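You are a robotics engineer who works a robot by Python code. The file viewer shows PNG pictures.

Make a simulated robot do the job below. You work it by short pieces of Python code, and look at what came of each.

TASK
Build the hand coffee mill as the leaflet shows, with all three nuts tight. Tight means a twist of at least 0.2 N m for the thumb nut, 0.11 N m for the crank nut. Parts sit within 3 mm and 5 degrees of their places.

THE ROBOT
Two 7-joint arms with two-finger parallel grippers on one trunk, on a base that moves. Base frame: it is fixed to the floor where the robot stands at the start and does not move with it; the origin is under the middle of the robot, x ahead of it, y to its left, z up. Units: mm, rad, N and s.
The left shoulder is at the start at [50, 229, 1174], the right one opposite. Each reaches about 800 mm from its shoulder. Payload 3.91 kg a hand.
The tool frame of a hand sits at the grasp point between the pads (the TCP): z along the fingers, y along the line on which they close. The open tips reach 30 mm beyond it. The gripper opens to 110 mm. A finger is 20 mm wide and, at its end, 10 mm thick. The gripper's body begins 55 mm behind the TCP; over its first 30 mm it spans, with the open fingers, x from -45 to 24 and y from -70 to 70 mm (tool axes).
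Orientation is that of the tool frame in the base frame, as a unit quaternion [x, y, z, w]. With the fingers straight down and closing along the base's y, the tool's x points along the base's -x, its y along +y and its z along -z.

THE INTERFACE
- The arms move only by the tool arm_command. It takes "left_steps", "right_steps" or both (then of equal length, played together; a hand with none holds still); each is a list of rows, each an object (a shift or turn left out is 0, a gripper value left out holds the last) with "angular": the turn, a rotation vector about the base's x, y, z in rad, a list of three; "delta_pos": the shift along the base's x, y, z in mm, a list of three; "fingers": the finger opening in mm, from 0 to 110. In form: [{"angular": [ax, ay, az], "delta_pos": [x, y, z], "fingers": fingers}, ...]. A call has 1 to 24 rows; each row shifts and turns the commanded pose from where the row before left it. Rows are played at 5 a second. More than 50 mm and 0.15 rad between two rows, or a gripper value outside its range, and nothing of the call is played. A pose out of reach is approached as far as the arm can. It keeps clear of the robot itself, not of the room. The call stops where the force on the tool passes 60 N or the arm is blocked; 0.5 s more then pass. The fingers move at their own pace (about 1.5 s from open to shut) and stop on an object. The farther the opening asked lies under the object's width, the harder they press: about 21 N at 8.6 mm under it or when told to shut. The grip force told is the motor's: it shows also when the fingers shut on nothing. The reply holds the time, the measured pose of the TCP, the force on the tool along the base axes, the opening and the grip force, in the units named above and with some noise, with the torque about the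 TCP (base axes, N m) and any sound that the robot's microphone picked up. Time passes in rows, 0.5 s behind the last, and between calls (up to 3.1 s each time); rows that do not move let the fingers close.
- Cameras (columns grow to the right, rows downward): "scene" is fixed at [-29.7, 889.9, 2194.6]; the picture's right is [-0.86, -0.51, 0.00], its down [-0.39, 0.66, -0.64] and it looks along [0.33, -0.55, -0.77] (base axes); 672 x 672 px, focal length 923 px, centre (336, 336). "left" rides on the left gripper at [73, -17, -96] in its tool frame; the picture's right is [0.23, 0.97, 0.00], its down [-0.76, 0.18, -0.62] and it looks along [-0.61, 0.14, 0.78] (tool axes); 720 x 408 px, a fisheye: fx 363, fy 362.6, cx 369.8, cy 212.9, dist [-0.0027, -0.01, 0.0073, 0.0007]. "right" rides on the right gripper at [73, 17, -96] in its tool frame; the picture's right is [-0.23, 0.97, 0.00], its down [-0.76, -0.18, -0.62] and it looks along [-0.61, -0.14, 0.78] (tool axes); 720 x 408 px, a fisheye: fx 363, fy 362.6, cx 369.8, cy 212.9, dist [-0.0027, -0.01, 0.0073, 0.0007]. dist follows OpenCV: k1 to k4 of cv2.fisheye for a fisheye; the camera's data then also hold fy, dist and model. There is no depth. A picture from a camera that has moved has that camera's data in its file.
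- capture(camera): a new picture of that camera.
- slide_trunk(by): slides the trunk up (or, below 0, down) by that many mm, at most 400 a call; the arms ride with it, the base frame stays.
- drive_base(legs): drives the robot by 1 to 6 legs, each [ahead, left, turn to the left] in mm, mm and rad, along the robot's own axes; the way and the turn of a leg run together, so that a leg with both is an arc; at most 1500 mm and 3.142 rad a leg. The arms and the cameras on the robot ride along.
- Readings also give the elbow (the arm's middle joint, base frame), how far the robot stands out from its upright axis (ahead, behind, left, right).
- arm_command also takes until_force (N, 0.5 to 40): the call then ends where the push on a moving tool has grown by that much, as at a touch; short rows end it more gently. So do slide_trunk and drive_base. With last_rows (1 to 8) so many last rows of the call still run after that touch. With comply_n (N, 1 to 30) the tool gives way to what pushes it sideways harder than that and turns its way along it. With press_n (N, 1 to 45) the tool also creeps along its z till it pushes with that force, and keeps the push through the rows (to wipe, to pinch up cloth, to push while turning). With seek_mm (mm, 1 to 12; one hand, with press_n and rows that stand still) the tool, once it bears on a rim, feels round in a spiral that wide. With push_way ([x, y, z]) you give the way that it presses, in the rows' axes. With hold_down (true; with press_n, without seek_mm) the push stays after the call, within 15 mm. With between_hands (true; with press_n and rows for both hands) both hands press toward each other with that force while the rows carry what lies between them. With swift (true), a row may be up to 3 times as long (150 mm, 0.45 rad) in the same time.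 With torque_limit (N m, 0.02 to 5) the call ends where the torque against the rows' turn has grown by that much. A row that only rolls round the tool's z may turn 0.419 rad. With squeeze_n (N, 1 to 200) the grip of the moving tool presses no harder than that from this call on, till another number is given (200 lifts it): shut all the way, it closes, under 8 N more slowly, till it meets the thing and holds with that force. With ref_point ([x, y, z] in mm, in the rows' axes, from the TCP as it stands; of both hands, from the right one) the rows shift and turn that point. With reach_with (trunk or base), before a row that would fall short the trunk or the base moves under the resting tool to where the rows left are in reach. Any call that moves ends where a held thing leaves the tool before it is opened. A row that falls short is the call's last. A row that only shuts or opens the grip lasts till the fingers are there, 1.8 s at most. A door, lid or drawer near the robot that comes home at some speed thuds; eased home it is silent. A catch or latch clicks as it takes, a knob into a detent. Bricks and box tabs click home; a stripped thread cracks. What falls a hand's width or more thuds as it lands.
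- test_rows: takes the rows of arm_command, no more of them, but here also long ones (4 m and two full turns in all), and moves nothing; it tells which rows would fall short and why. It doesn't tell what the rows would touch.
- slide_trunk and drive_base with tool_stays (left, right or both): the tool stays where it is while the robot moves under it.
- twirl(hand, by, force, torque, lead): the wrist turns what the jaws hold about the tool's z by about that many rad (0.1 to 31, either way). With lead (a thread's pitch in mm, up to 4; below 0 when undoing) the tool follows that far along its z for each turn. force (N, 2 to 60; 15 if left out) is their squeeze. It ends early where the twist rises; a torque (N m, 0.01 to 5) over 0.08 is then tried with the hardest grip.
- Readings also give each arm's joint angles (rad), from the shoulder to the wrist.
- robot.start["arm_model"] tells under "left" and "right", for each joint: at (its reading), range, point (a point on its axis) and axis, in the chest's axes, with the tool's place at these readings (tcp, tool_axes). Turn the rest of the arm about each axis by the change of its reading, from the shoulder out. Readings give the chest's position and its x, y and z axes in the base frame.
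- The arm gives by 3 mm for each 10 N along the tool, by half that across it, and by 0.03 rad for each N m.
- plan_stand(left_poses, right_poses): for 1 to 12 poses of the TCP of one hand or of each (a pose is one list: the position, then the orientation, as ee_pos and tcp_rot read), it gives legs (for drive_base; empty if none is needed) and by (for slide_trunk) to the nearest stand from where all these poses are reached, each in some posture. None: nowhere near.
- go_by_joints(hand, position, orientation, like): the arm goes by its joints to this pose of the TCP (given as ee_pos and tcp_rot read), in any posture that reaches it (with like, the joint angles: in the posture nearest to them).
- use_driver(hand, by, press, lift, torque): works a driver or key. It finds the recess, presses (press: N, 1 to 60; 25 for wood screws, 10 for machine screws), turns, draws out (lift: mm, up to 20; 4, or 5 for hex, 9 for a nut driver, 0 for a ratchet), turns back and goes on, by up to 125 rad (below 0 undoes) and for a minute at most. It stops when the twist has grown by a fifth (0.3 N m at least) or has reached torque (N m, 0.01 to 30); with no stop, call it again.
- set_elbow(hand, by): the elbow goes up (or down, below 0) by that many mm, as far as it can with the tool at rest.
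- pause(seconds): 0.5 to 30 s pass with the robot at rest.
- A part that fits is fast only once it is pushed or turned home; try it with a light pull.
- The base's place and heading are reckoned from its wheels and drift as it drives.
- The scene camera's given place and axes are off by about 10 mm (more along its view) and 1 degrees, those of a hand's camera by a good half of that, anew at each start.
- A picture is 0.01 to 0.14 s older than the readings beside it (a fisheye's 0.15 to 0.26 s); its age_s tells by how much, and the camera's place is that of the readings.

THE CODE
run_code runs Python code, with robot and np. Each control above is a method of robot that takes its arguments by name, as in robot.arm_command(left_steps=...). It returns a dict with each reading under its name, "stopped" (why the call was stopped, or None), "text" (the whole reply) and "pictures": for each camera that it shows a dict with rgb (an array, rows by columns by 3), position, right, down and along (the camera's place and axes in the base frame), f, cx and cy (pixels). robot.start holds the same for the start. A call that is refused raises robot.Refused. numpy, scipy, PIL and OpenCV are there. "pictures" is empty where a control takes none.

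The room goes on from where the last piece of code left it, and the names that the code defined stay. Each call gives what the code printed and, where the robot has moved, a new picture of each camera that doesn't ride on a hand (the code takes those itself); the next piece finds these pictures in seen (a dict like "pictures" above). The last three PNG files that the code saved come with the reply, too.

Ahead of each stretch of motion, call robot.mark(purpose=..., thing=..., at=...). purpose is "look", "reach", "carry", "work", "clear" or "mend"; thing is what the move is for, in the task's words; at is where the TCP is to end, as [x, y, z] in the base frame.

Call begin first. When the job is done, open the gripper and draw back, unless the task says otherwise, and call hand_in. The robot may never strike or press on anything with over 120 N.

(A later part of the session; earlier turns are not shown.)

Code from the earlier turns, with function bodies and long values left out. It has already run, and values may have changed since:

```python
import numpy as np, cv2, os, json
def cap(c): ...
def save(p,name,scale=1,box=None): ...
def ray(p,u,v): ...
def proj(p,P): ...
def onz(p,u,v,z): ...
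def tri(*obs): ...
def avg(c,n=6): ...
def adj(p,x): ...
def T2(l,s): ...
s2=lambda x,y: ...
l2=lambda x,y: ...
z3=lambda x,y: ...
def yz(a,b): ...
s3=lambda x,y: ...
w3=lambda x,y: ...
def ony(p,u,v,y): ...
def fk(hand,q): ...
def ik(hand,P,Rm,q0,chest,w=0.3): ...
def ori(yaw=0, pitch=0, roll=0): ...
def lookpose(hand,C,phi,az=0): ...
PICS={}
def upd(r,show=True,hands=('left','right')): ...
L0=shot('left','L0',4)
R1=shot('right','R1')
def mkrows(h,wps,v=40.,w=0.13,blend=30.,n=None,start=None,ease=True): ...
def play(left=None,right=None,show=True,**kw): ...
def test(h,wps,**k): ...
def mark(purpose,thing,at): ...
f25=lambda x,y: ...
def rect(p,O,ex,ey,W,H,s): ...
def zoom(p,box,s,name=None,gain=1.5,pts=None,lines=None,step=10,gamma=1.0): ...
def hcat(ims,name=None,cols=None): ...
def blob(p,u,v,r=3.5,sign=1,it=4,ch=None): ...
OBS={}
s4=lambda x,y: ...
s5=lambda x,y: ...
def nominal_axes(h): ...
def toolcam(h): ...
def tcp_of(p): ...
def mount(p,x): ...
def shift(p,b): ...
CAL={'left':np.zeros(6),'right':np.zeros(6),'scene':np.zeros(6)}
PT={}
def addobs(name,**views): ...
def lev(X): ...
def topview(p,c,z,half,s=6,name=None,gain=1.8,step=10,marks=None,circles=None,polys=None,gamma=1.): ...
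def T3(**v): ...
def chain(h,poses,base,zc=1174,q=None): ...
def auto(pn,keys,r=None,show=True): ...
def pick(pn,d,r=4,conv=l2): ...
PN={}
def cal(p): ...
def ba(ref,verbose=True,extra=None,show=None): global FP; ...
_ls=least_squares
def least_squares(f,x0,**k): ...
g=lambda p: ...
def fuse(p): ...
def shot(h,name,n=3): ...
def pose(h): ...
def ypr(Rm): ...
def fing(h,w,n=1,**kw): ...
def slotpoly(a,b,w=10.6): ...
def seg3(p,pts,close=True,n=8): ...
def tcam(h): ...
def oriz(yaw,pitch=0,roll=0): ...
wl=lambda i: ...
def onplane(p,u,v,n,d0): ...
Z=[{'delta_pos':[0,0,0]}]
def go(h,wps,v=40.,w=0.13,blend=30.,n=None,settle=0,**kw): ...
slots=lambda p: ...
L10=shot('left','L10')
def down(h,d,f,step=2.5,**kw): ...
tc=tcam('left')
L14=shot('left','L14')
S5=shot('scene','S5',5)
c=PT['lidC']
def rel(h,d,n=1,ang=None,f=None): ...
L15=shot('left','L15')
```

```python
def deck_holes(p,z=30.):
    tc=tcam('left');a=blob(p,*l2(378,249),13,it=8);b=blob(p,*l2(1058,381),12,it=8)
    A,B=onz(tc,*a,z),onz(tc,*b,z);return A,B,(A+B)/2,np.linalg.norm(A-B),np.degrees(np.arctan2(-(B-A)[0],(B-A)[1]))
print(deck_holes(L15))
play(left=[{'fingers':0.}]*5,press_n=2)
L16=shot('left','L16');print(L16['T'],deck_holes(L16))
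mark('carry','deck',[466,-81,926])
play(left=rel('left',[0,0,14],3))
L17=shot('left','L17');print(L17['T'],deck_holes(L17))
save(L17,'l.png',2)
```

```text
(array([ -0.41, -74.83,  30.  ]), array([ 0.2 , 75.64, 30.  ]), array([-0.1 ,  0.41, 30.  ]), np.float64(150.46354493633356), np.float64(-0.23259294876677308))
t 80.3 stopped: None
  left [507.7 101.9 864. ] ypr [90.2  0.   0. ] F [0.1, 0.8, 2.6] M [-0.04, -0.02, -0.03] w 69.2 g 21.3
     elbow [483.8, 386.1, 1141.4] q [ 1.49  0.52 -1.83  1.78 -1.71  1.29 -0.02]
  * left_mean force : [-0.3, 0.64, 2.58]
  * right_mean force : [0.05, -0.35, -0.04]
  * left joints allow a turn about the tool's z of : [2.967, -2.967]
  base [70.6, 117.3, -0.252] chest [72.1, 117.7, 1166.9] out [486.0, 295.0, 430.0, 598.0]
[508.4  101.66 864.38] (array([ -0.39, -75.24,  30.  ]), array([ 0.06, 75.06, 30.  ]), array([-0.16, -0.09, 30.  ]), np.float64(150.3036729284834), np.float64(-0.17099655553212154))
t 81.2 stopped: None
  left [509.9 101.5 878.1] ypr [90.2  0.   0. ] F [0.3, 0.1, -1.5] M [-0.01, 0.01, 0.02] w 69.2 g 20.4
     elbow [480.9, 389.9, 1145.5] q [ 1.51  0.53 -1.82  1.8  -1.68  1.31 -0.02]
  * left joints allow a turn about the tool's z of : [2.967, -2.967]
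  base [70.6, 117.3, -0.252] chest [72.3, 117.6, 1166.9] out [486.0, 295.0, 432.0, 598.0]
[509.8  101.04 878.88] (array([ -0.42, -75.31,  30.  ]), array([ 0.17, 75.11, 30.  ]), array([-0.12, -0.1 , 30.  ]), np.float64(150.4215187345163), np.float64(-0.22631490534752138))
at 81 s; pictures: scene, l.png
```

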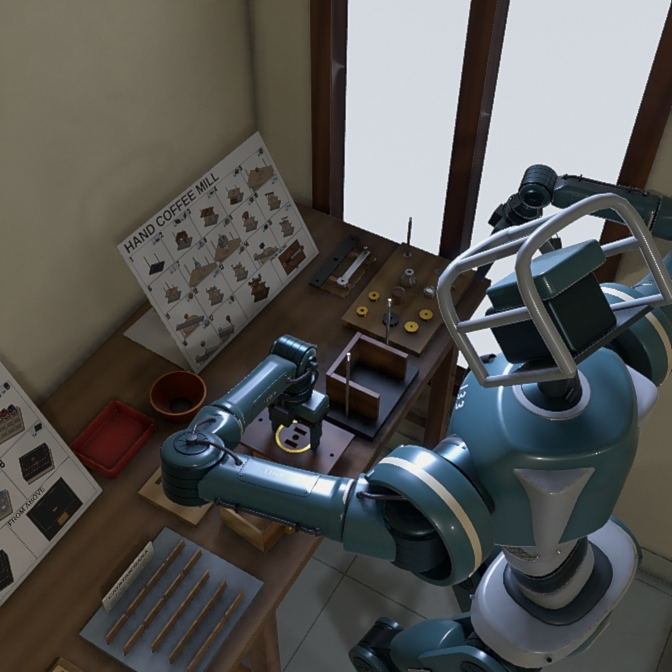

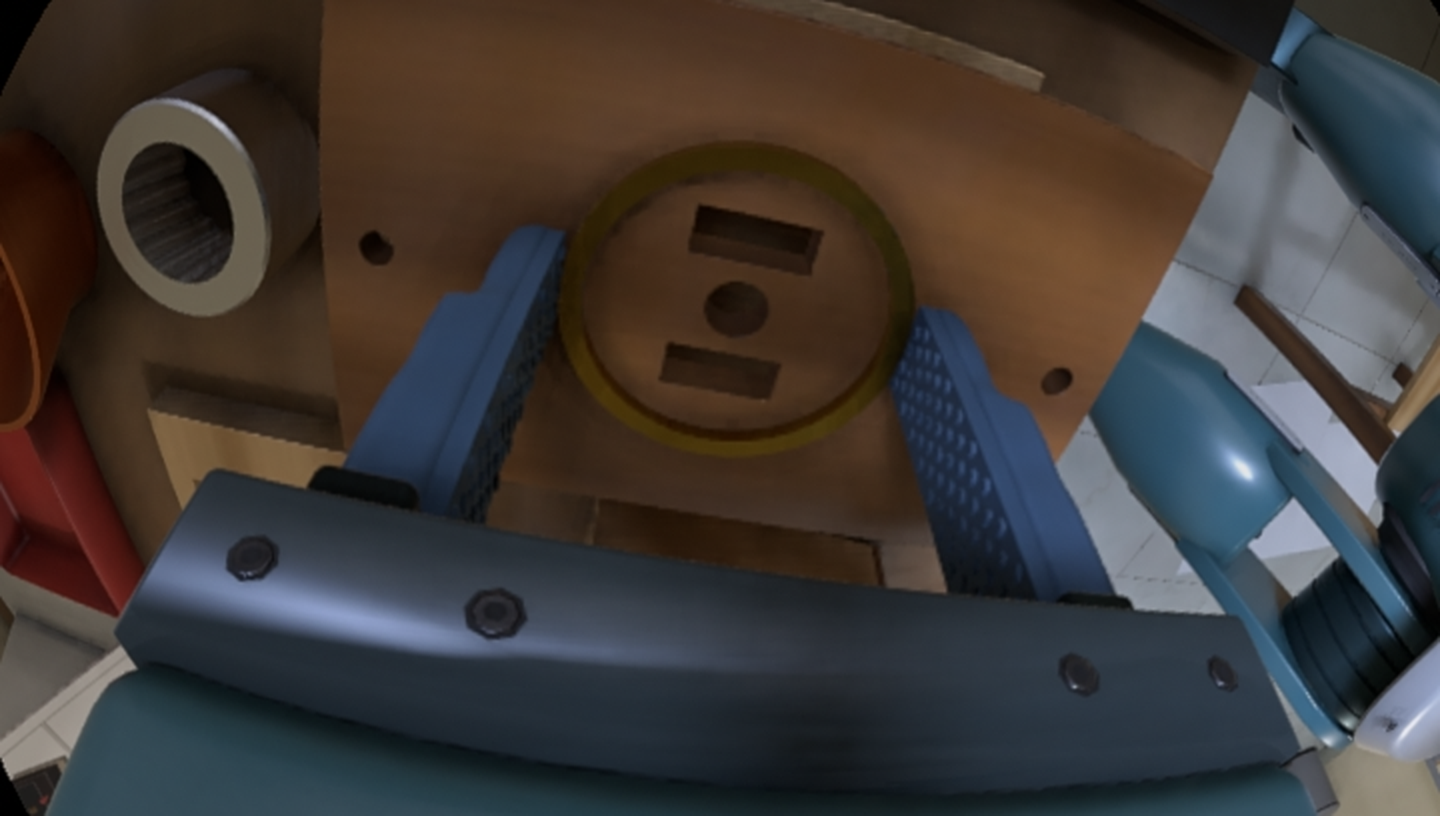

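```python
wps=[([512,108,925],None),([510,100,1050],ori(25)),([480,20,1055],ori(0.6)),([466.1,-42,1046],None)]
go('left',wps,v=30,w=0.12,settle=2)
L18=shot('left','L18');p=cal(L18);print(L18['T'],ypr(L18['R']),deck_holes(L18))
ks=['rodR','nut1','nut2','bush1','bush2','black','hub','brL','cone']
zoom(L18,(0,0,720,330),2.5,'a.png',gain=1.6,pts=[proj(p,PT[k]) for k in ks],step=20)
```

```text
t 85.3 stopped: None
  left [ 465.1  -41.8 1044.8] ypr [0.3 0.1 0. ] F [0.4, 0.3, -0.8] M [-0.03, -0.01, -0.02] w 69.2 g 20.8
     elbow [478.3, 258.8, 1224.0] q [ 1.72  0.1  -1.57  1.52 -1.42  1.59 -1.45]
  * left_mean force : [-0.06, -0.31, -1.36]
  * right_mean force : [-0.09, -0.72, 0.0]
  * left joints allow a turn about the tool's z of : [1.571, -5.061]
  base [70.6, 117.3, -0.252] chest [73.3, 118.6, 1177.4] out [469.0, 295.0, 295.0, 598.0]
[ 465.71  -42.11 1044.3 ] [0.37 0.1  0.02] (array([ -0.67, -74.98,  30.  ]), array([-0.49, 74.61, 30.  ]), array([-0.58, -0.18, 30.  ]), np.float64(149.5879999101451), np.float64(-0.06683619536239936))
at 85 s; pictures: scene, a.png
```

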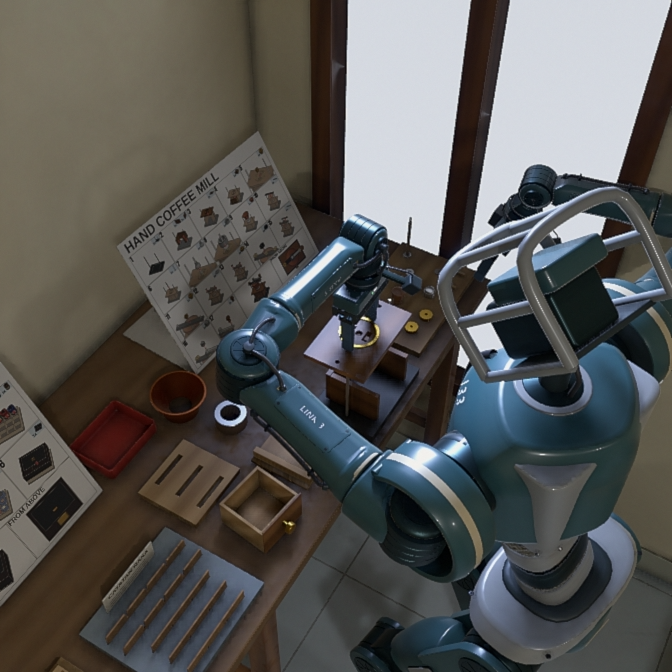

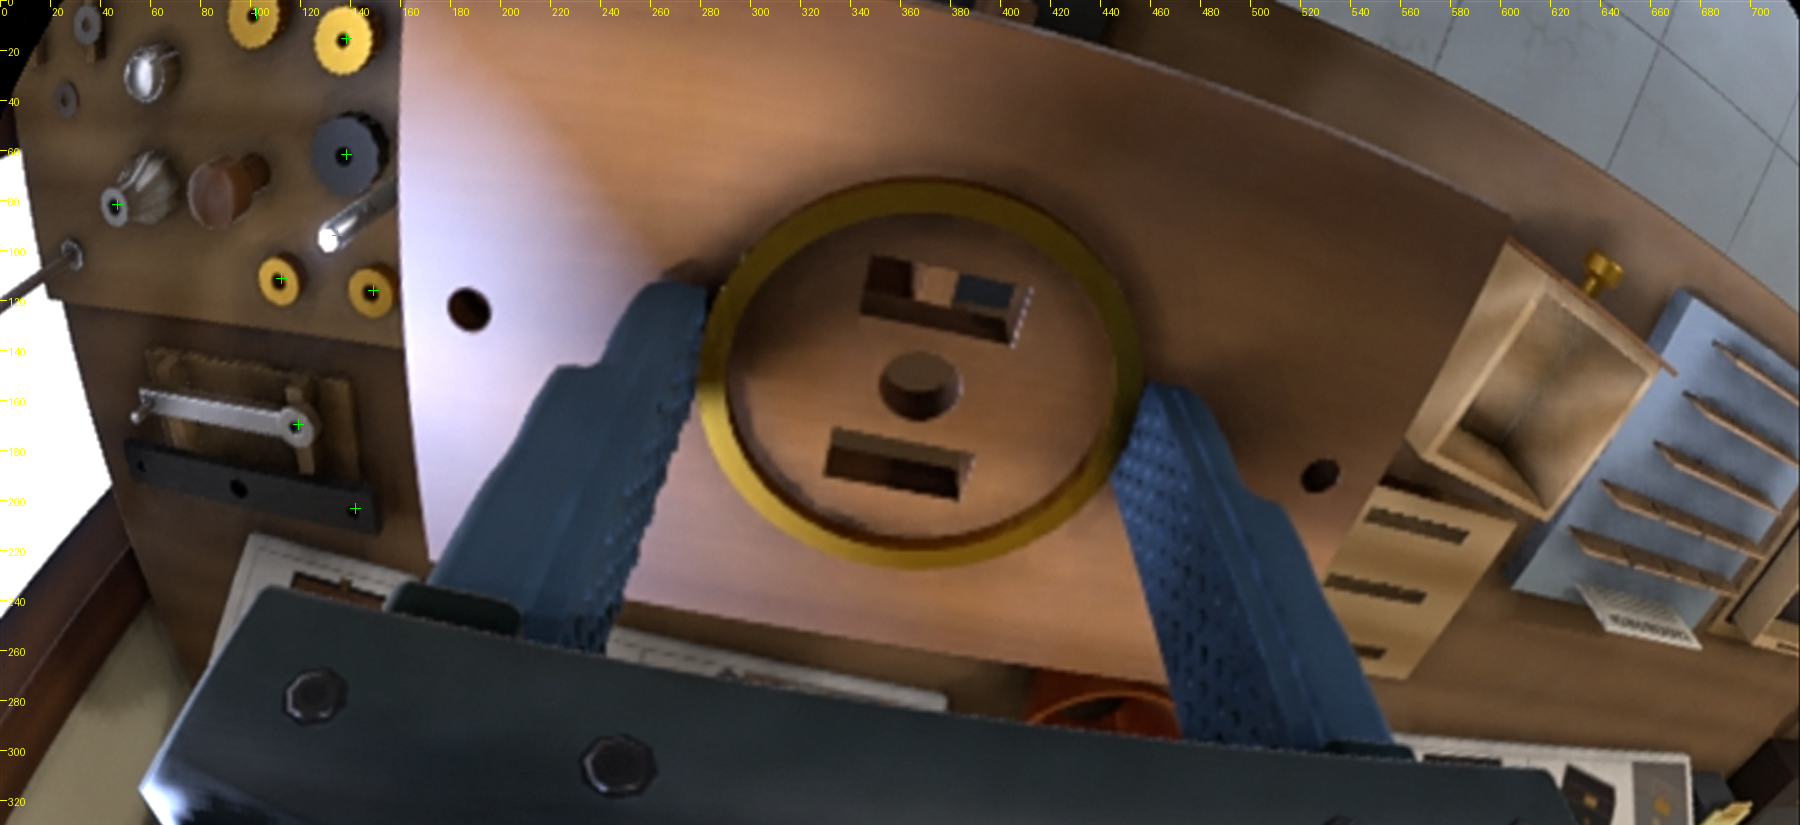

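```python
ims=auto('L18',['nut1','nut2','bush1','bush2','black','hub','brL','cone','brC'])
u,v=blob(L18,131.3,95.5,6,sign=-1);print(u,v)
OBS['L18']['rodR']=(131.2,95.4)
ba(2,extra=lev,show=('rod','sL','sR','nut','bush'),verbose=False);print(PN['L18'])
p=cal('L18')
rodline=lambda p,k,z0=820:seg3(p,[PT[k],[PT[k][0],PT[k][1],z0]],close=False)
circ=lambda p,c,r,n=24:proj(p,np.array([[c[0]+r*np.cos(a),c[1]+r*np.sin(a),c[2]] for a in np.linspace(0,2*np.pi,n+1)]))
hcat([zoom(L18,(115,60,175,120),9,gain=1,lines=[rodline(p,'rodR'),circ(p,PT['rodR'],2.5)]),
      zoom(L0,(225,60,285,120),9,gain=1.2,lines=[rodline(cal('L0'),'rodL'),circ(cal('L0'),PT['rodL'],2.5)]),
      zoom(R1,(335,115,395,175),9,gain=1.2,lines=[rodline(cal('R1'),'rodR'),circ(cal('R1'),PT['rodR'],2.5)]),
      zoom(L10,(300,70,360,130),9,gain=2.5,lines=[rodline(cal(L10),'rodR',819.3)]),
      zoom(L10,(550,135,610,195),9,gain=2.5,lines=[rodline(cal(L10),'rodL',819.3)]),
      zoom(L0,(20,45,80,105),9,gain=1.2,lines=[rodline(cal('L0'),'rodR'),circ(cal('L0'),PT['rodR'],2.5)])],'a.png',3)
```

```text
130.97342030883894 95.84326532084721
bush1 [ 569.9 -249.1  825. ] [0.5 0.4 0.8]
bush2 [ 570.1 -299.   825. ] [0.6 0.4 0.8]
nut1 [ 462.5 -259.1  827.5] [0.5 0.4 0.8]
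nut2 [ 452.4 -304.3  827.5] [0.5 0.4 0.8]
rodL [465.6  -6.4 993.3] [0.5 0.5 0.8]
rodR [ 466.6 -156.8  993.2] [0.4 0.4 0.8]
sLb [496.4 -26.6 819.4] [0.5 0.5 0.8]
sLf [425.6 -26.1 819.5] [0.4 0.4 0.8]
sRb [ 497.  -136.4  819.4] [0.4 0.4 0.8]
sRf [ 426.  -136.4  819.6] [0.4 0.4 0.8]
[ 0.    0.    0.    0.64 -0.34  0.77]
at 85 s; pictures: a.png
```

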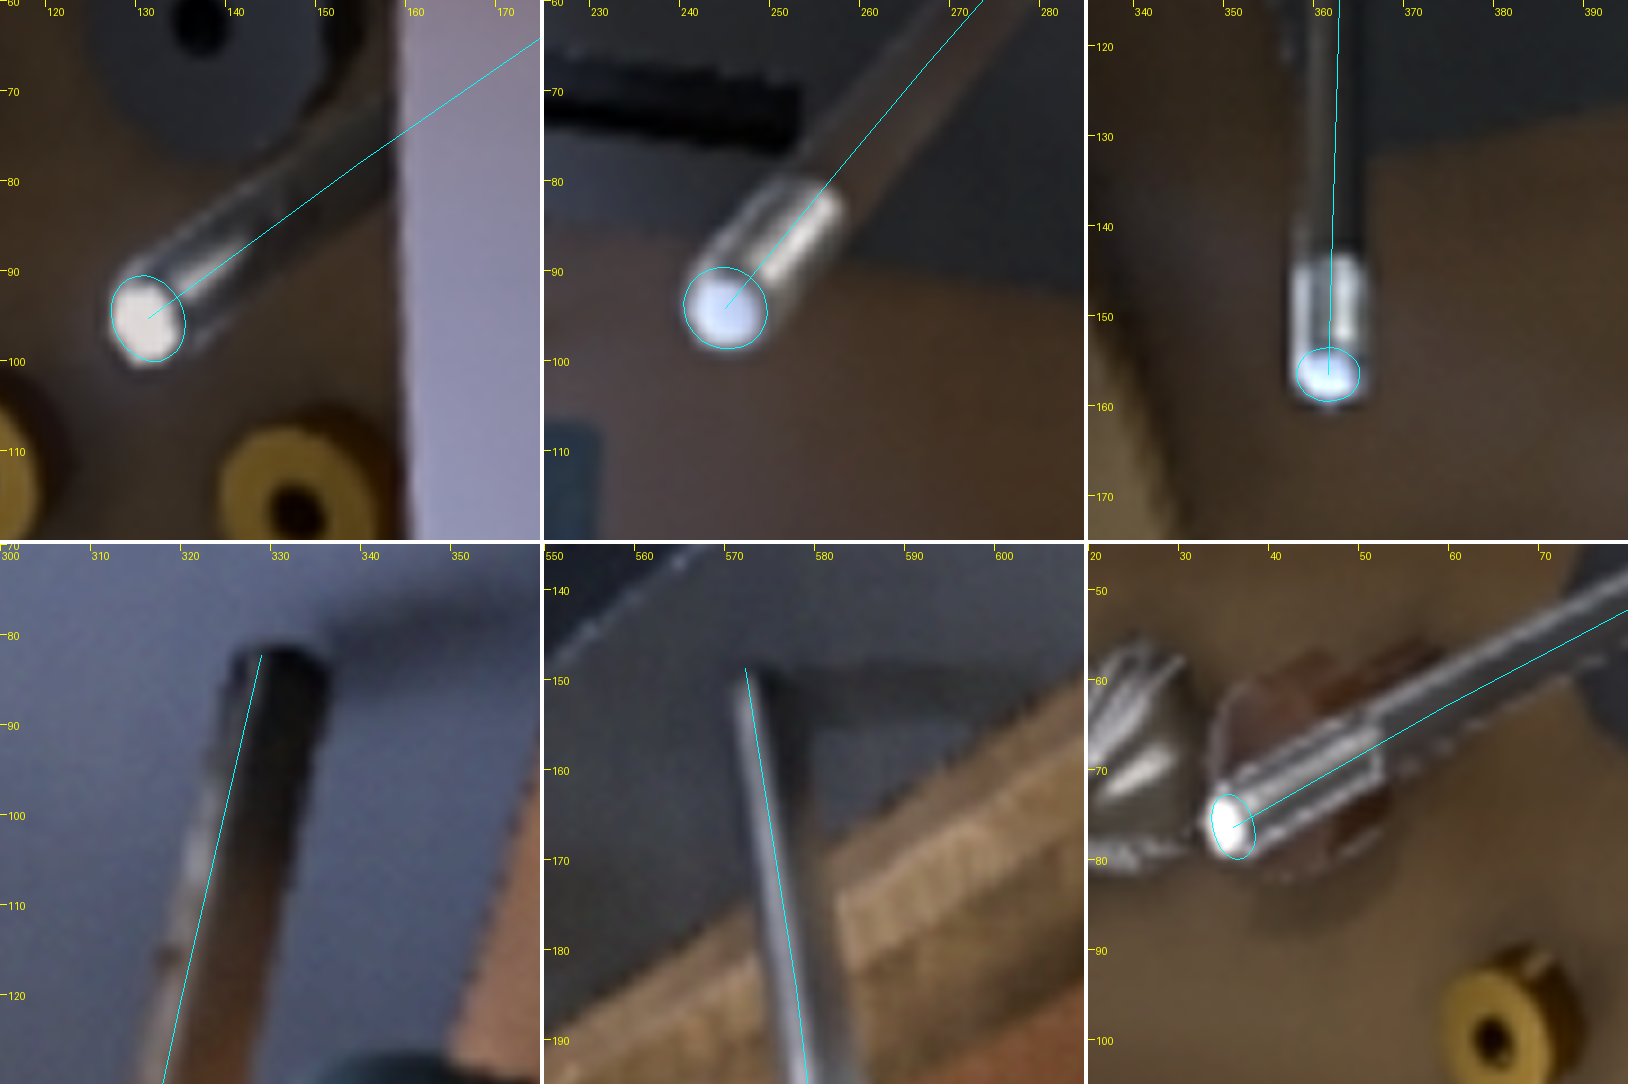

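```python
def locate(pn,keys,h='left',extra=None):
    """pose of the TCP in the map from known points (with the readings as prior)"""
    P_=PICS[pn]
    if keys: auto(pn,keys)
    ks=[k for k in OBS[pn] if k in PT];X=np.array([PT[k] for k in ks]);U=np.array([OBS[pn][k] for k in ks])
    f=lambda x:np.r_[(proj(mount(P_,CAL[h]+x),X)-U).ravel()/.35,x/[.0012,.0012,.0012,.5,.5,.5]]
    s=_ls(f,np.zeros(6));PN[pn]=s.x
    q=mount(P_,s.x);T,Rm=tcp_of(q)
    print(pn,'read',P_['T'].round(1),'map',T.round(1),ypr(Rm).round(2),'rms %.2f'%(.35*np.sqrt((s.fun[:-6]**2).mean())))
    return T,Rm
play(left=rel('left',[0.2,-39.8,-8],5,ang=[0,0,np.radians(-0.25)])+Z*2)
L19=shot('left','L19');T,Rm=locate('L19',['nut2','bush2','cone','brC','hub']);print(deck_holes(L19))
p=cal('L19')
zoom(L19,(0,0,720,330),2.5,'a.png',gain=1.6,pts=[OBS['L19'][k] for k in OBS['L19']],step=20)
```

```text
t 86.9 stopped: None
  left [ 464.   -82.4 1037.3] ypr [0.3 0.1 0. ] F [0.0, 0.2, -1.1] M [-0.03, 0.01, -0.01] w 69.2 g 21.2
     elbow [467.8, 217.8, 1217.8] q [ 1.71 -0.03 -1.58  1.35 -1.43  1.59 -1.49]
  * left_mean force : [0.03, -0.3, -1.78]
  * right_mean force : [-0.24, 0.33, 0.39]
  * left joints allow a turn about the tool's z of : [1.396, -4.887]
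  base [70.6, 117.3, -0.252] chest [73.3, 118.6, 1177.4] out [478.0, 295.0, 295.0, 598.0]
L19 read [ 463.1  -82.4 1036.9] map [ 463.2  -81.9 1036.4] [0.42 0.08 0.07] rms 0.28
(array([ -0.64, -74.97,  30.  ]), array([-0.73, 74.44, 30.  ]), array([-0.69, -0.26, 30.  ]), np.float64(149.41005479450726), np.float64(0.036533600967600575))
at 87 s; pictures: scene, a.png
```

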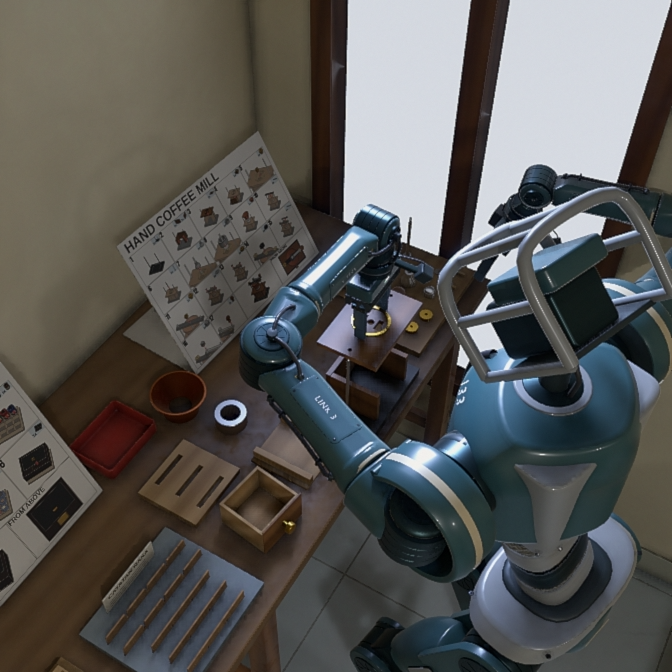

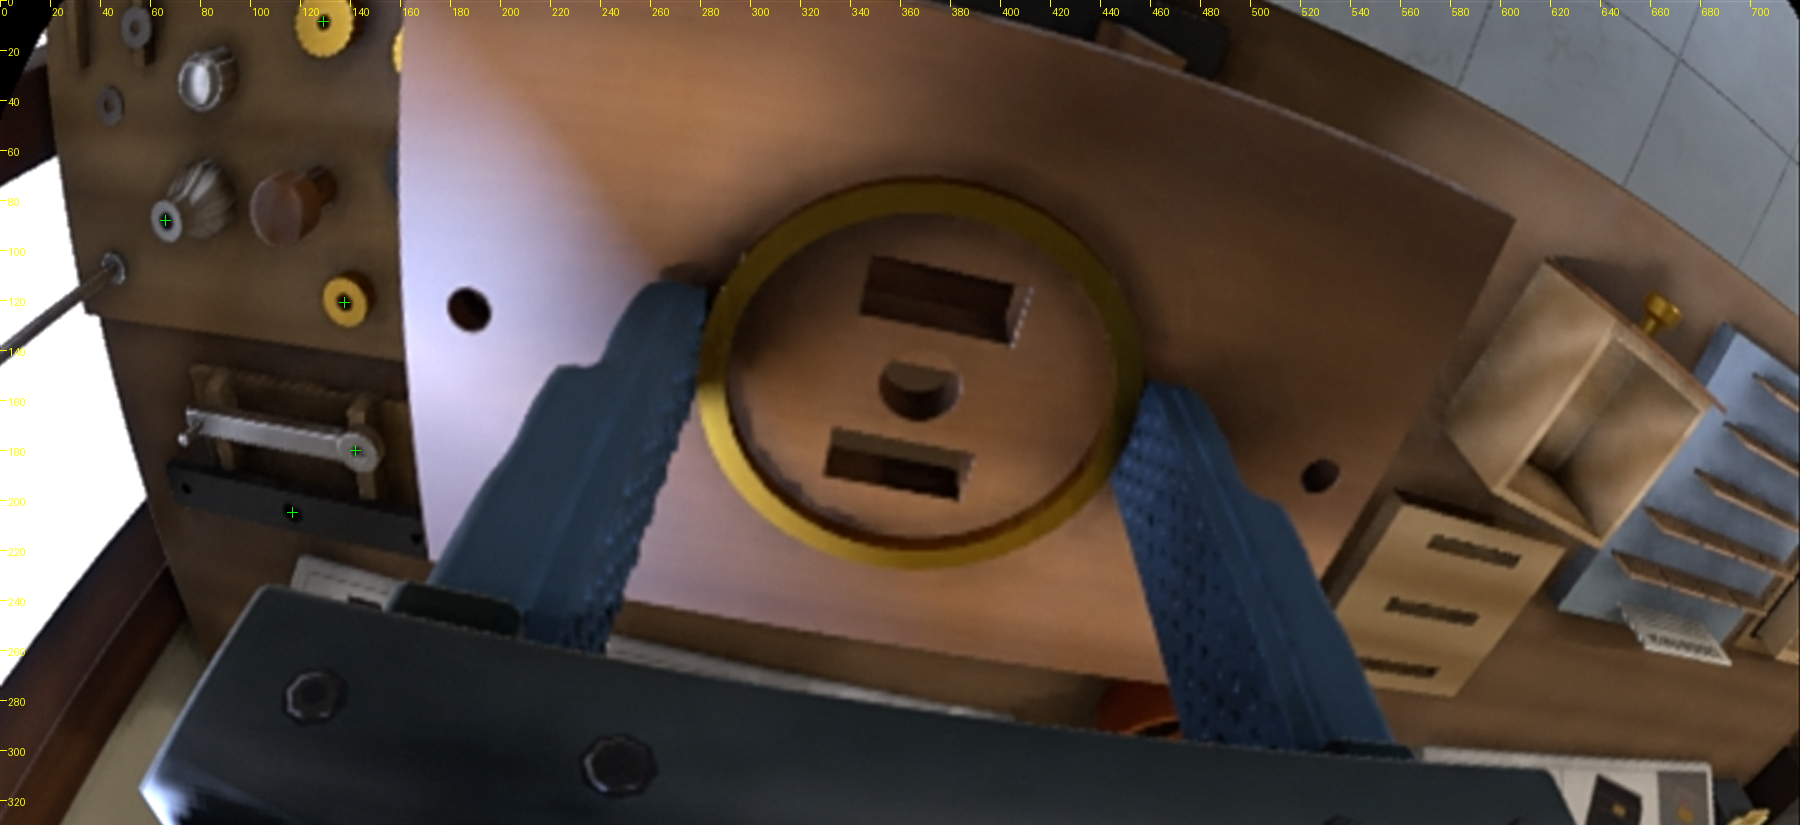

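```python
play(left=rel('left',[1.4,0.3,-2],2)+Z*1,show=False)
L20=shot('left','L20');T,Rm=locate('L20',['nut2','bush2','cone','brC','hub'])
```

```text
L20 read [ 464.8  -81.7 1034.3] map [ 464.5  -82.3 1034.6] [ 0.4   0.12 -0.1 ] rms 0.24
at 88 s; pictures: scene
```

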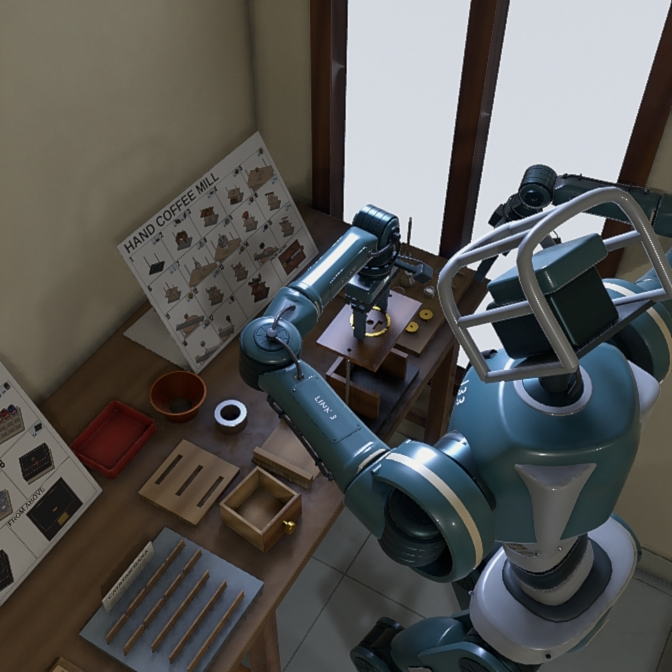

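```python
r=play(left=rel('left',[0.8,0.4,-1.2],1)+rel('left',[0,0,-16],10),until_force=2.5)
L21=shot('left','L21');T,Rm=locate('L21',['bush2','cone','brC','hub'])
save(L21,'l.png',2)
```

```text
t 89.1 stopped: stopped in row 6 (left hand): the force on the tool changed by as much as was asked; the commanded pose now lies on the row's line, as far along as the tool got
  left [ 465.   -81.5 1028.2] ypr [0.3 0.1 0. ] F [-0.8, 0.2, -1.2] M [0.04, 0.03, -0.06] w 69.2 g 21.1
     elbow [471.6, 221.4, 1217.8] q [ 1.7  -0.03 -1.59  1.36 -1.44  1.58 -1.49]
  * left joints allow a turn about the tool's z of : [1.396, -4.538]
  * stopped in row 6 (left hand) : the force on the tool changed by as much as was asked; the commanded pose now lies on the row's line, as far along as the tool got
  base [70.6, 117.3, -0.252] chest [73.2, 118.5, 1177.3] out [479.0, 295.0, 295.0, 598.0]
L21 read [ 465.8  -81.1 1029. ] map [ 465.8  -81.1 1028.8] [0.3  0.13 0.11] rms 0.12
at 89 s; pictures: scene, l.png
```

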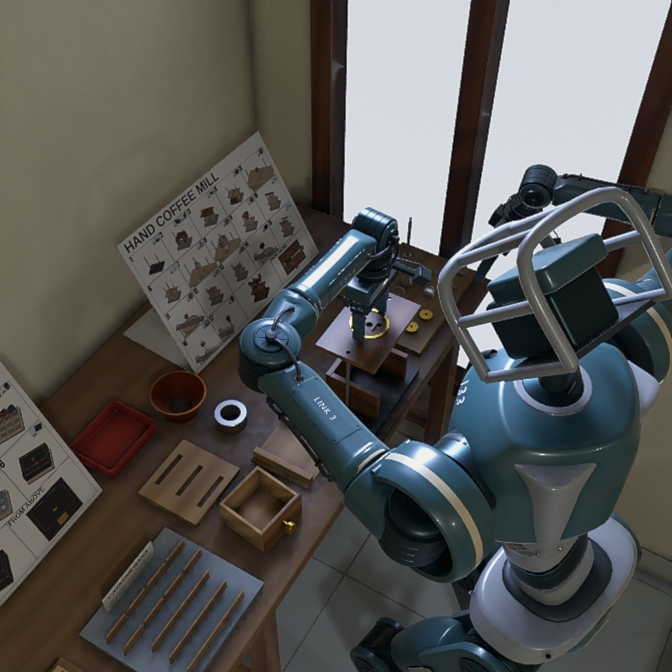

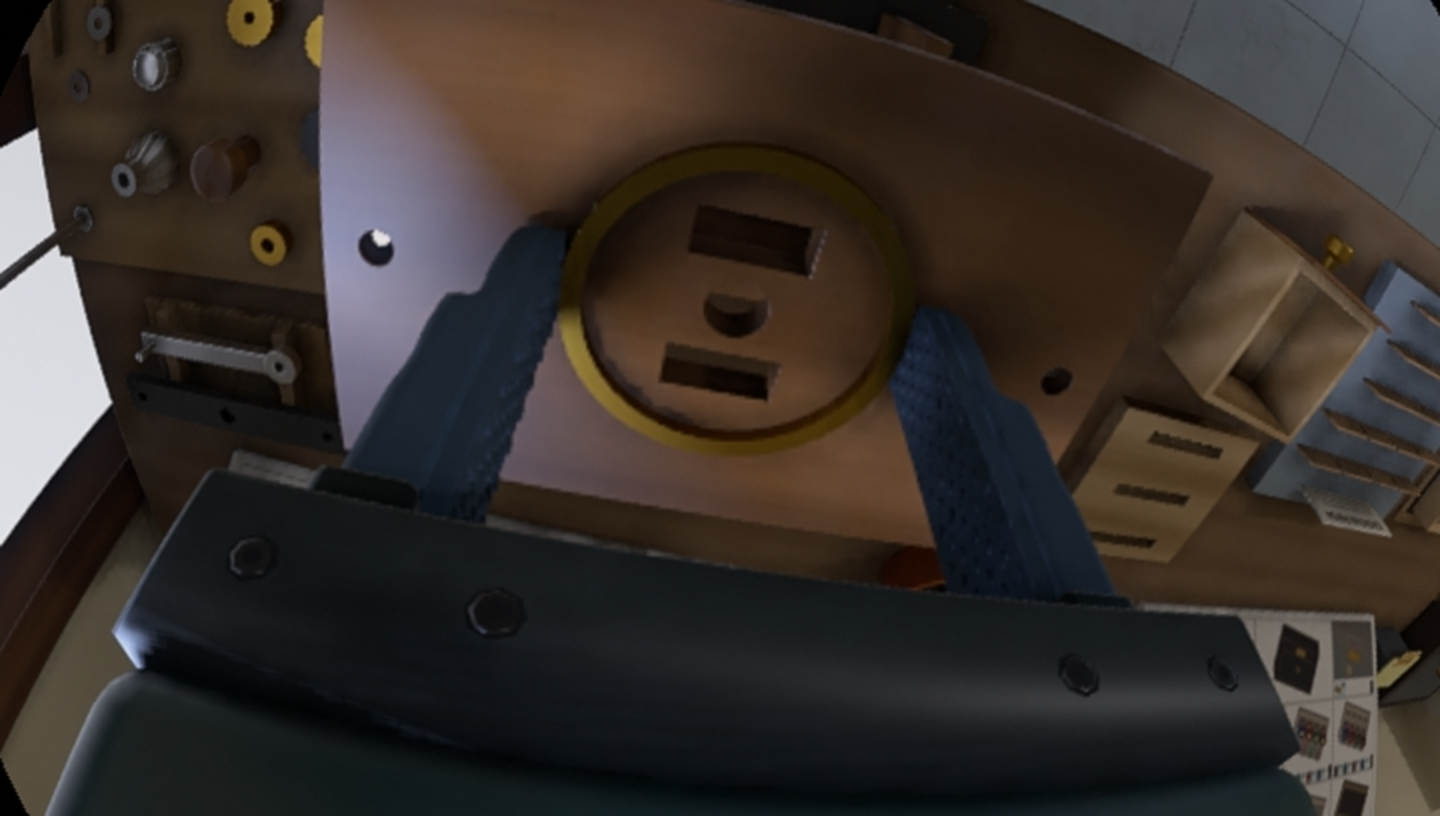

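```python
r=play(left=rel('left',[0,0,-14],7),until_force=4)
L22=shot('left','L22');print(L22['T'])
hcat([zoom(L22,(160,95,220,155),7,gain=1.2),zoom(L22,(500,160,560,220),7,gain=2.5)],'a.png')
```

```text
t 90.5 stopped: stopped in row 5 (left hand): the force on the tool changed by as much as was asked; the commanded pose now lies on the row's line, as far along as the tool got
  left [ 466.6  -81.5 1025.2] ypr [0.1 0.2 0.1] F [-2.5, -0.8, -2.2] M [0.05, 0.09, -0.12] w 69.2 g 20.8
     elbow [469.4, 219.7, 1214.1] q [ 1.69 -0.03 -1.59  1.35 -1.45  1.57 -1.5 ]
  * left joints allow a turn about the tool's z of : [1.396, -4.538]
  * stopped in row 5 (left hand) : the force on the tool changed by as much as was asked; the commanded pose now lies on the row's line, as far along as the tool got
  base [70.6, 117.3, -0.252] chest [73.0, 118.4, 1177.3] out [480.0, 295.0, 295.0, 598.0]
[ 466.4   -81.46 1025.19]
at 91 s; pictures: scene, a.png
```

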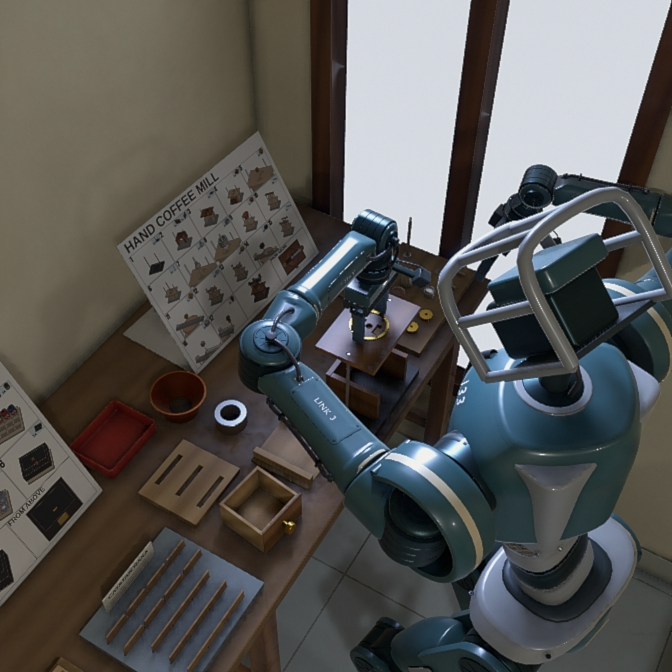

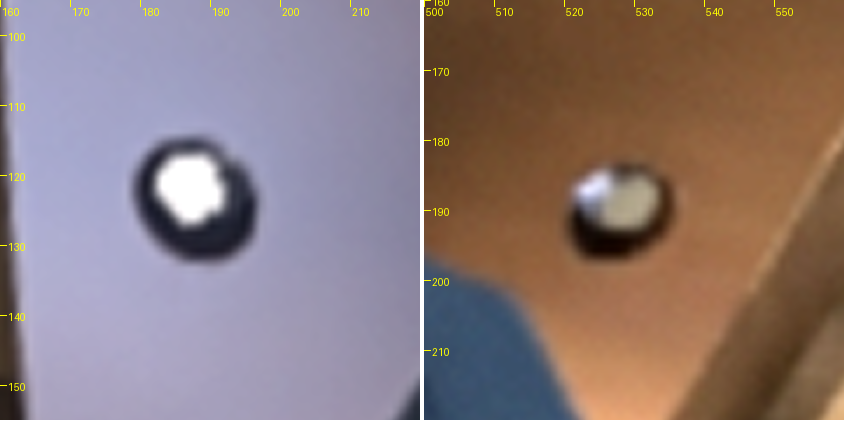

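```python
r=play(left=rel('left',[-0.9,-0.1,-2],1)+rel('left',[0,0,-104],21),until_force=7)
L23=shot('left','L23');print(L23['T'])
save(L23,'l.png',1.5)
```

```text
t 91.8 stopped: stopped in row 4 (left hand): the force on the tool changed by as much as was asked; the commanded pose now lies on the row's line, as far along as the tool got
  left [ 465.6  -82.1 1019.1] ypr [ 0.1  0.2 -0.1] F [-1.5, -0.7, -0.3] M [-0.07, 0.09, -0.08] w 69.2 g 20.9
     elbow [468.7, 219.0, 1208.0] q [ 1.68 -0.03 -1.6   1.36 -1.45  1.56 -1.49]
  * left joints allow a turn about the tool's z of : [1.396, -4.538]
  * stopped in row 4 (left hand) : the force on the tool changed by as much as was asked; the commanded pose now lies on the row's line, as far along as the tool got
  base [70.6, 117.3, -0.252] chest [72.9, 118.4, 1177.3] out [480.0, 295.0, 295.0, 598.0]
[ 466.16  -82.51 1019.61]
at 92 s; pictures: scene, l.png
```

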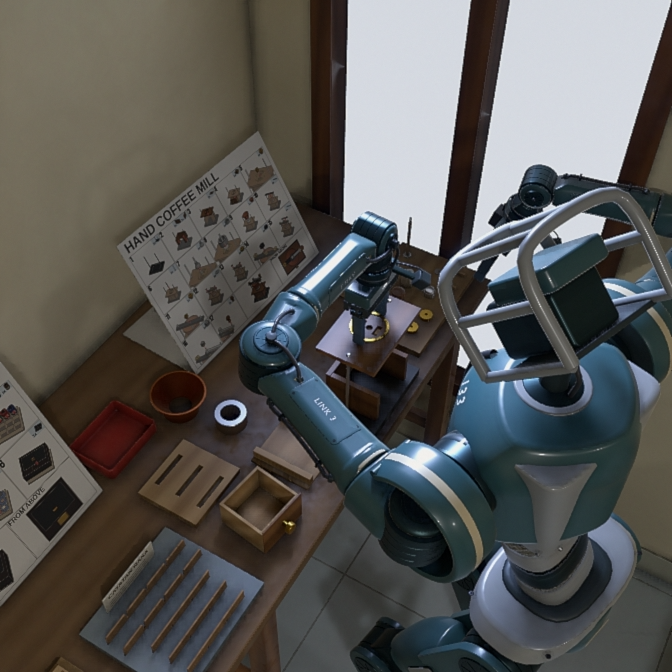

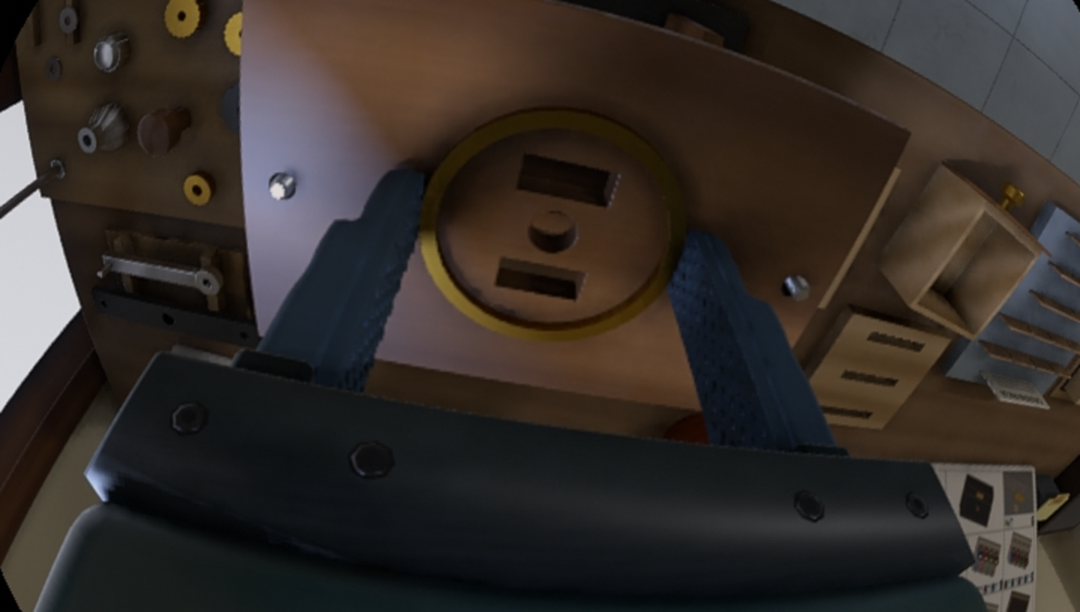

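```python
r=play(left=rel('left',[-0.5,0,-2],1,ang=[0,0,-0.002])+rel('left',[0,0,-96],23),until_force=10,comply_n=2)
L24=shot('left','L24');print(L24['T'])
save(L24,'l.png',1.5)
```

```text
t 93.0 stopped: stopped in row 4 (left hand): the force on the tool changed by as much as was asked; the commanded pose now lies on the row's line, as far along as the tool got
  left [ 465.5  -80.1 1019.1] ypr [ 0.2  0.3 -1.3] F [-1.7, 3.2, 0.1] M [-0.15, 0.08, -0.01] w 69.2 g 21.0
     elbow [473.0, 223.8, 1209.3] q [ 1.67 -0.02 -1.59  1.38 -1.46  1.54 -1.49]
  * left joints allow a turn about the tool's z of : [1.396, -4.538]
  * stopped in row 4 (left hand) : the force on the tool changed by as much as was asked; the commanded pose now lies on the row's line, as far along as the tool got
  base [70.6, 117.3, -0.252] chest [72.9, 118.9, 1177.2] out [479.0, 295.0, 295.0, 598.0]
[ 466.43  -80.11 1018.97]
at 93 s; pictures: scene, l.png
```

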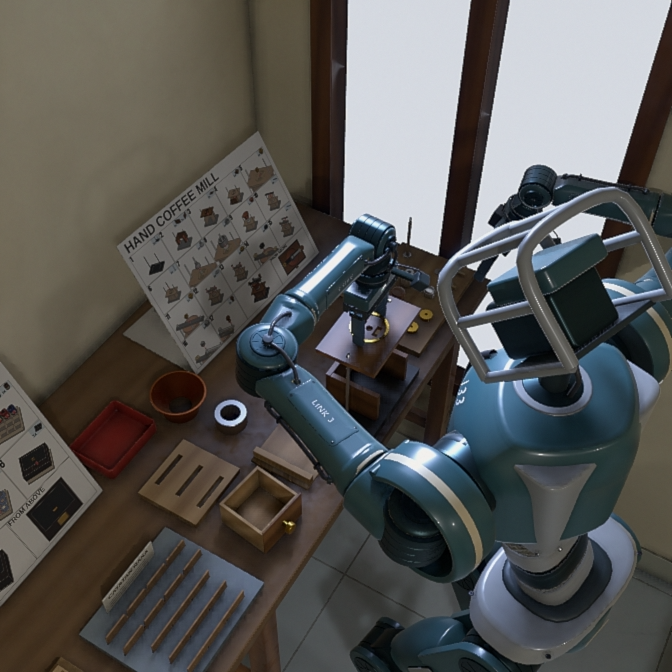

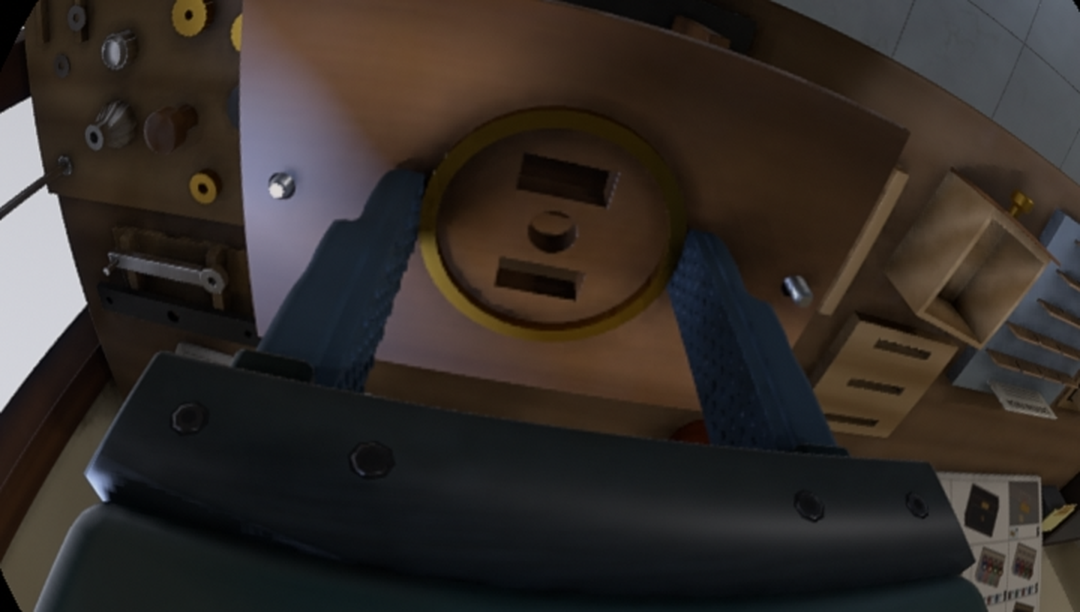

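```python
mark('mend','deck',[465,-81.5,1021])
r=play(left=rel('left',[-1.0,-1.2,2],2,ang=[np.radians(1.3),np.radians(-0.15),0])+Z*3)
L25=shot('left','L25');T,Rm=locate('L25',['bush2','cone','brC','hub'])
hcat([zoom(L25,(160,95,220,155),8,gain=1.2),zoom(L25,(500,160,560,220),8,gain=2.5)],'a.png')
```

```text
t 94.0 stopped: None
  left [ 466.4  -82.1 1019.8] ypr [0.2 0.3 0.3] F [-1.9, 1.5, -0.1] M [-0.08, 0.04, 0.01] w 69.2 g 21.2
     elbow [469.1, 216.4, 1210.1] q [ 1.68 -0.04 -1.6   1.35 -1.45  1.57 -1.5 ]
  * left_mean force : [-2.04, 2.17, -0.51]
  * right_mean force : [-0.08, 0.21, 0.25]
  * left joints allow a turn about the tool's z of : [1.396, -4.538]
  base [70.6, 117.3, -0.252] chest [73.0, 118.8, 1177.4] out [480.0, 295.0, 295.0, 598.0]
L25 read [ 466.5  -82.4 1019.9] map [ 466.4  -82.6 1019.9] [0.2  0.26 0.32] rms 0.09
at 94 s; pictures: scene, a.png
```

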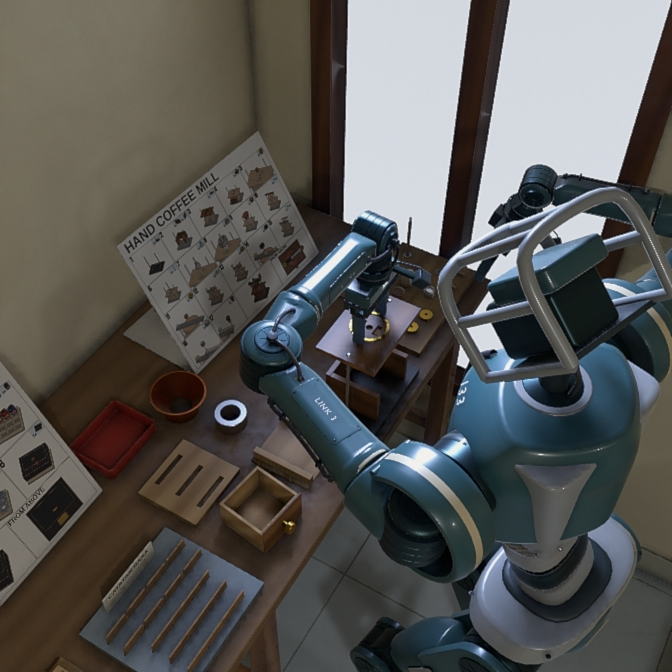

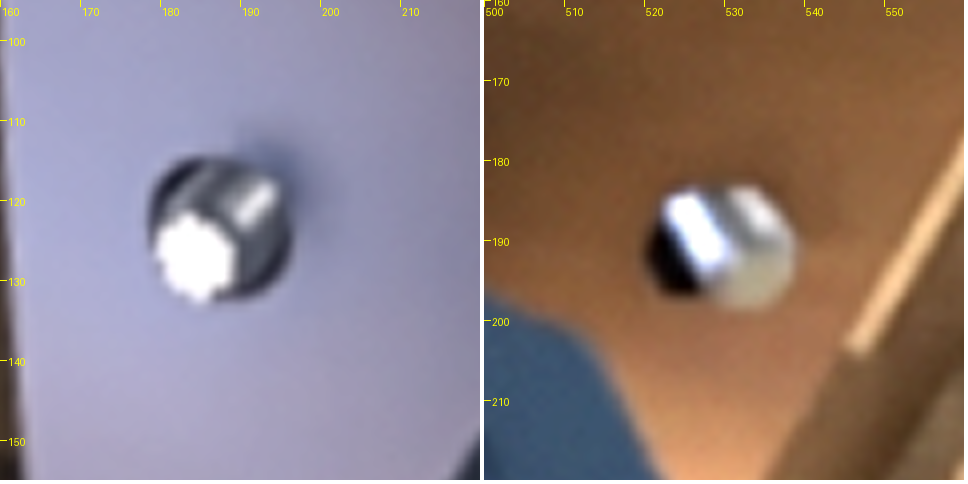

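```python
r=play(left=rel('left',[-1.3,1.2,0.3],1,ang=[np.radians(-0.2),np.radians(-0.1),0])+Z*3)
L26=shot('left','L26');T,Rm=locate('L26',['bush2','cone','brC','hub'])
hcat([zoom(L26,(160,95,220,155),8,gain=1.2),zoom(L26,(500,160,560,220),8,gain=2.5)],'a.png')
```

```text
t 94.9 stopped: None
  left [ 464.7  -81.5 1018.9] ypr [0.3 0.2 0.2] F [0.2, -0.4, -0.3] M [-0.07, -0.03, 0.02] w 69.2 g 21.2
     elbow [470.4, 218.5, 1210.5] q [ 1.68 -0.03 -1.6   1.35 -1.45  1.57 -1.49]
  * left_mean force : [0.03, -0.21, -0.31]
  * right_mean force : [-0.02, 0.41, -0.08]
  * left joints allow a turn about the tool's z of : [1.396, -4.538]
  base [70.6, 117.3, -0.252] chest [73.3, 118.5, 1177.4] out [480.0, 295.0, 295.0, 598.0]
L26 read [ 465.3  -81.5 1019.6] map [ 465.7  -81.7 1020. ] [0.37 0.16 0.19] rms 0.09
at 95 s; pictures: scene, a.png
```

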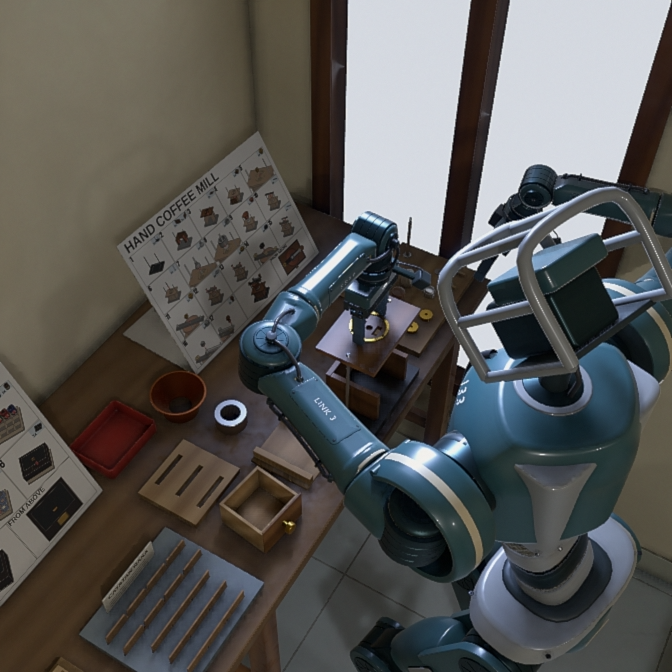

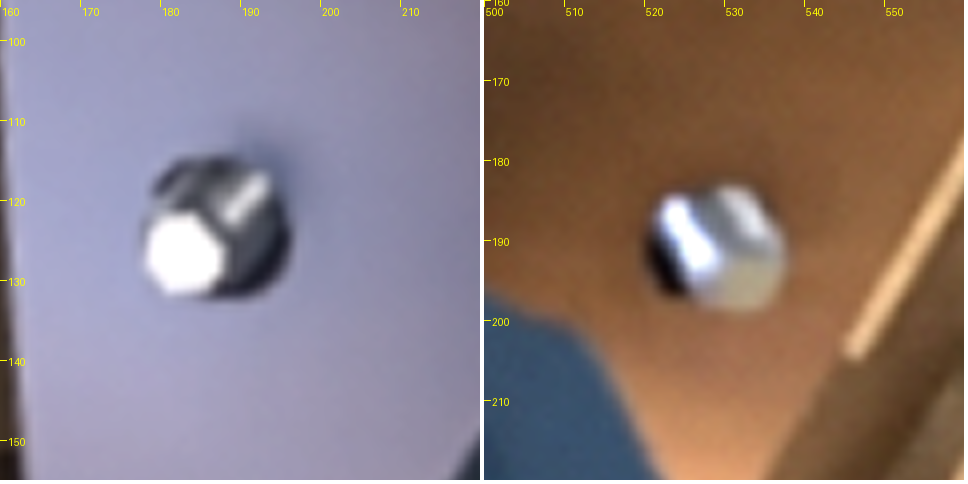

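```python
mark('carry','deck',[465.5,-81.6,926])
r=play(left=rel('left',[-0.9,-0.2,0.3],1)+rel('left',[0,0,-16],8),until_force=6)
L27=shot('left','L27');print(L27['T'])
hcat([zoom(L27,(150,95,220,165),7,gain=1.2),zoom(L27,(500,160,570,230),7,gain=2.5)],'a.png')
```

```text
t 96.4 stopped: stopped in row 5 (left hand): the force on the tool changed by as much as was asked; the commanded pose now lies on the row's line, as far along as the tool got
  left [ 464.2  -81.4 1019.8] ypr [ 0.3 -0.   0.5] F [-0.2, -0.5, 0.5] M [0.08, 0.03, -0.01] w 69.2 g 20.3
     elbow [465.8, 219.1, 1208.5] q [ 1.68 -0.04 -1.6   1.36 -1.45  1.57 -1.49]
  * left joints allow a turn about the tool's z of : [1.396, -4.538]
  * stopped in row 5 (left hand) : the force on the tool changed by as much as was asked; the commanded pose now lies on the row's line, as far along as the tool got
  base [70.6, 117.3, -0.252] chest [73.2, 118.6, 1177.3] out [478.0, 295.0, 295.0, 598.0]
[ 463.95  -82.07 1019.64]
at 96 s; pictures: scene, a.png
```

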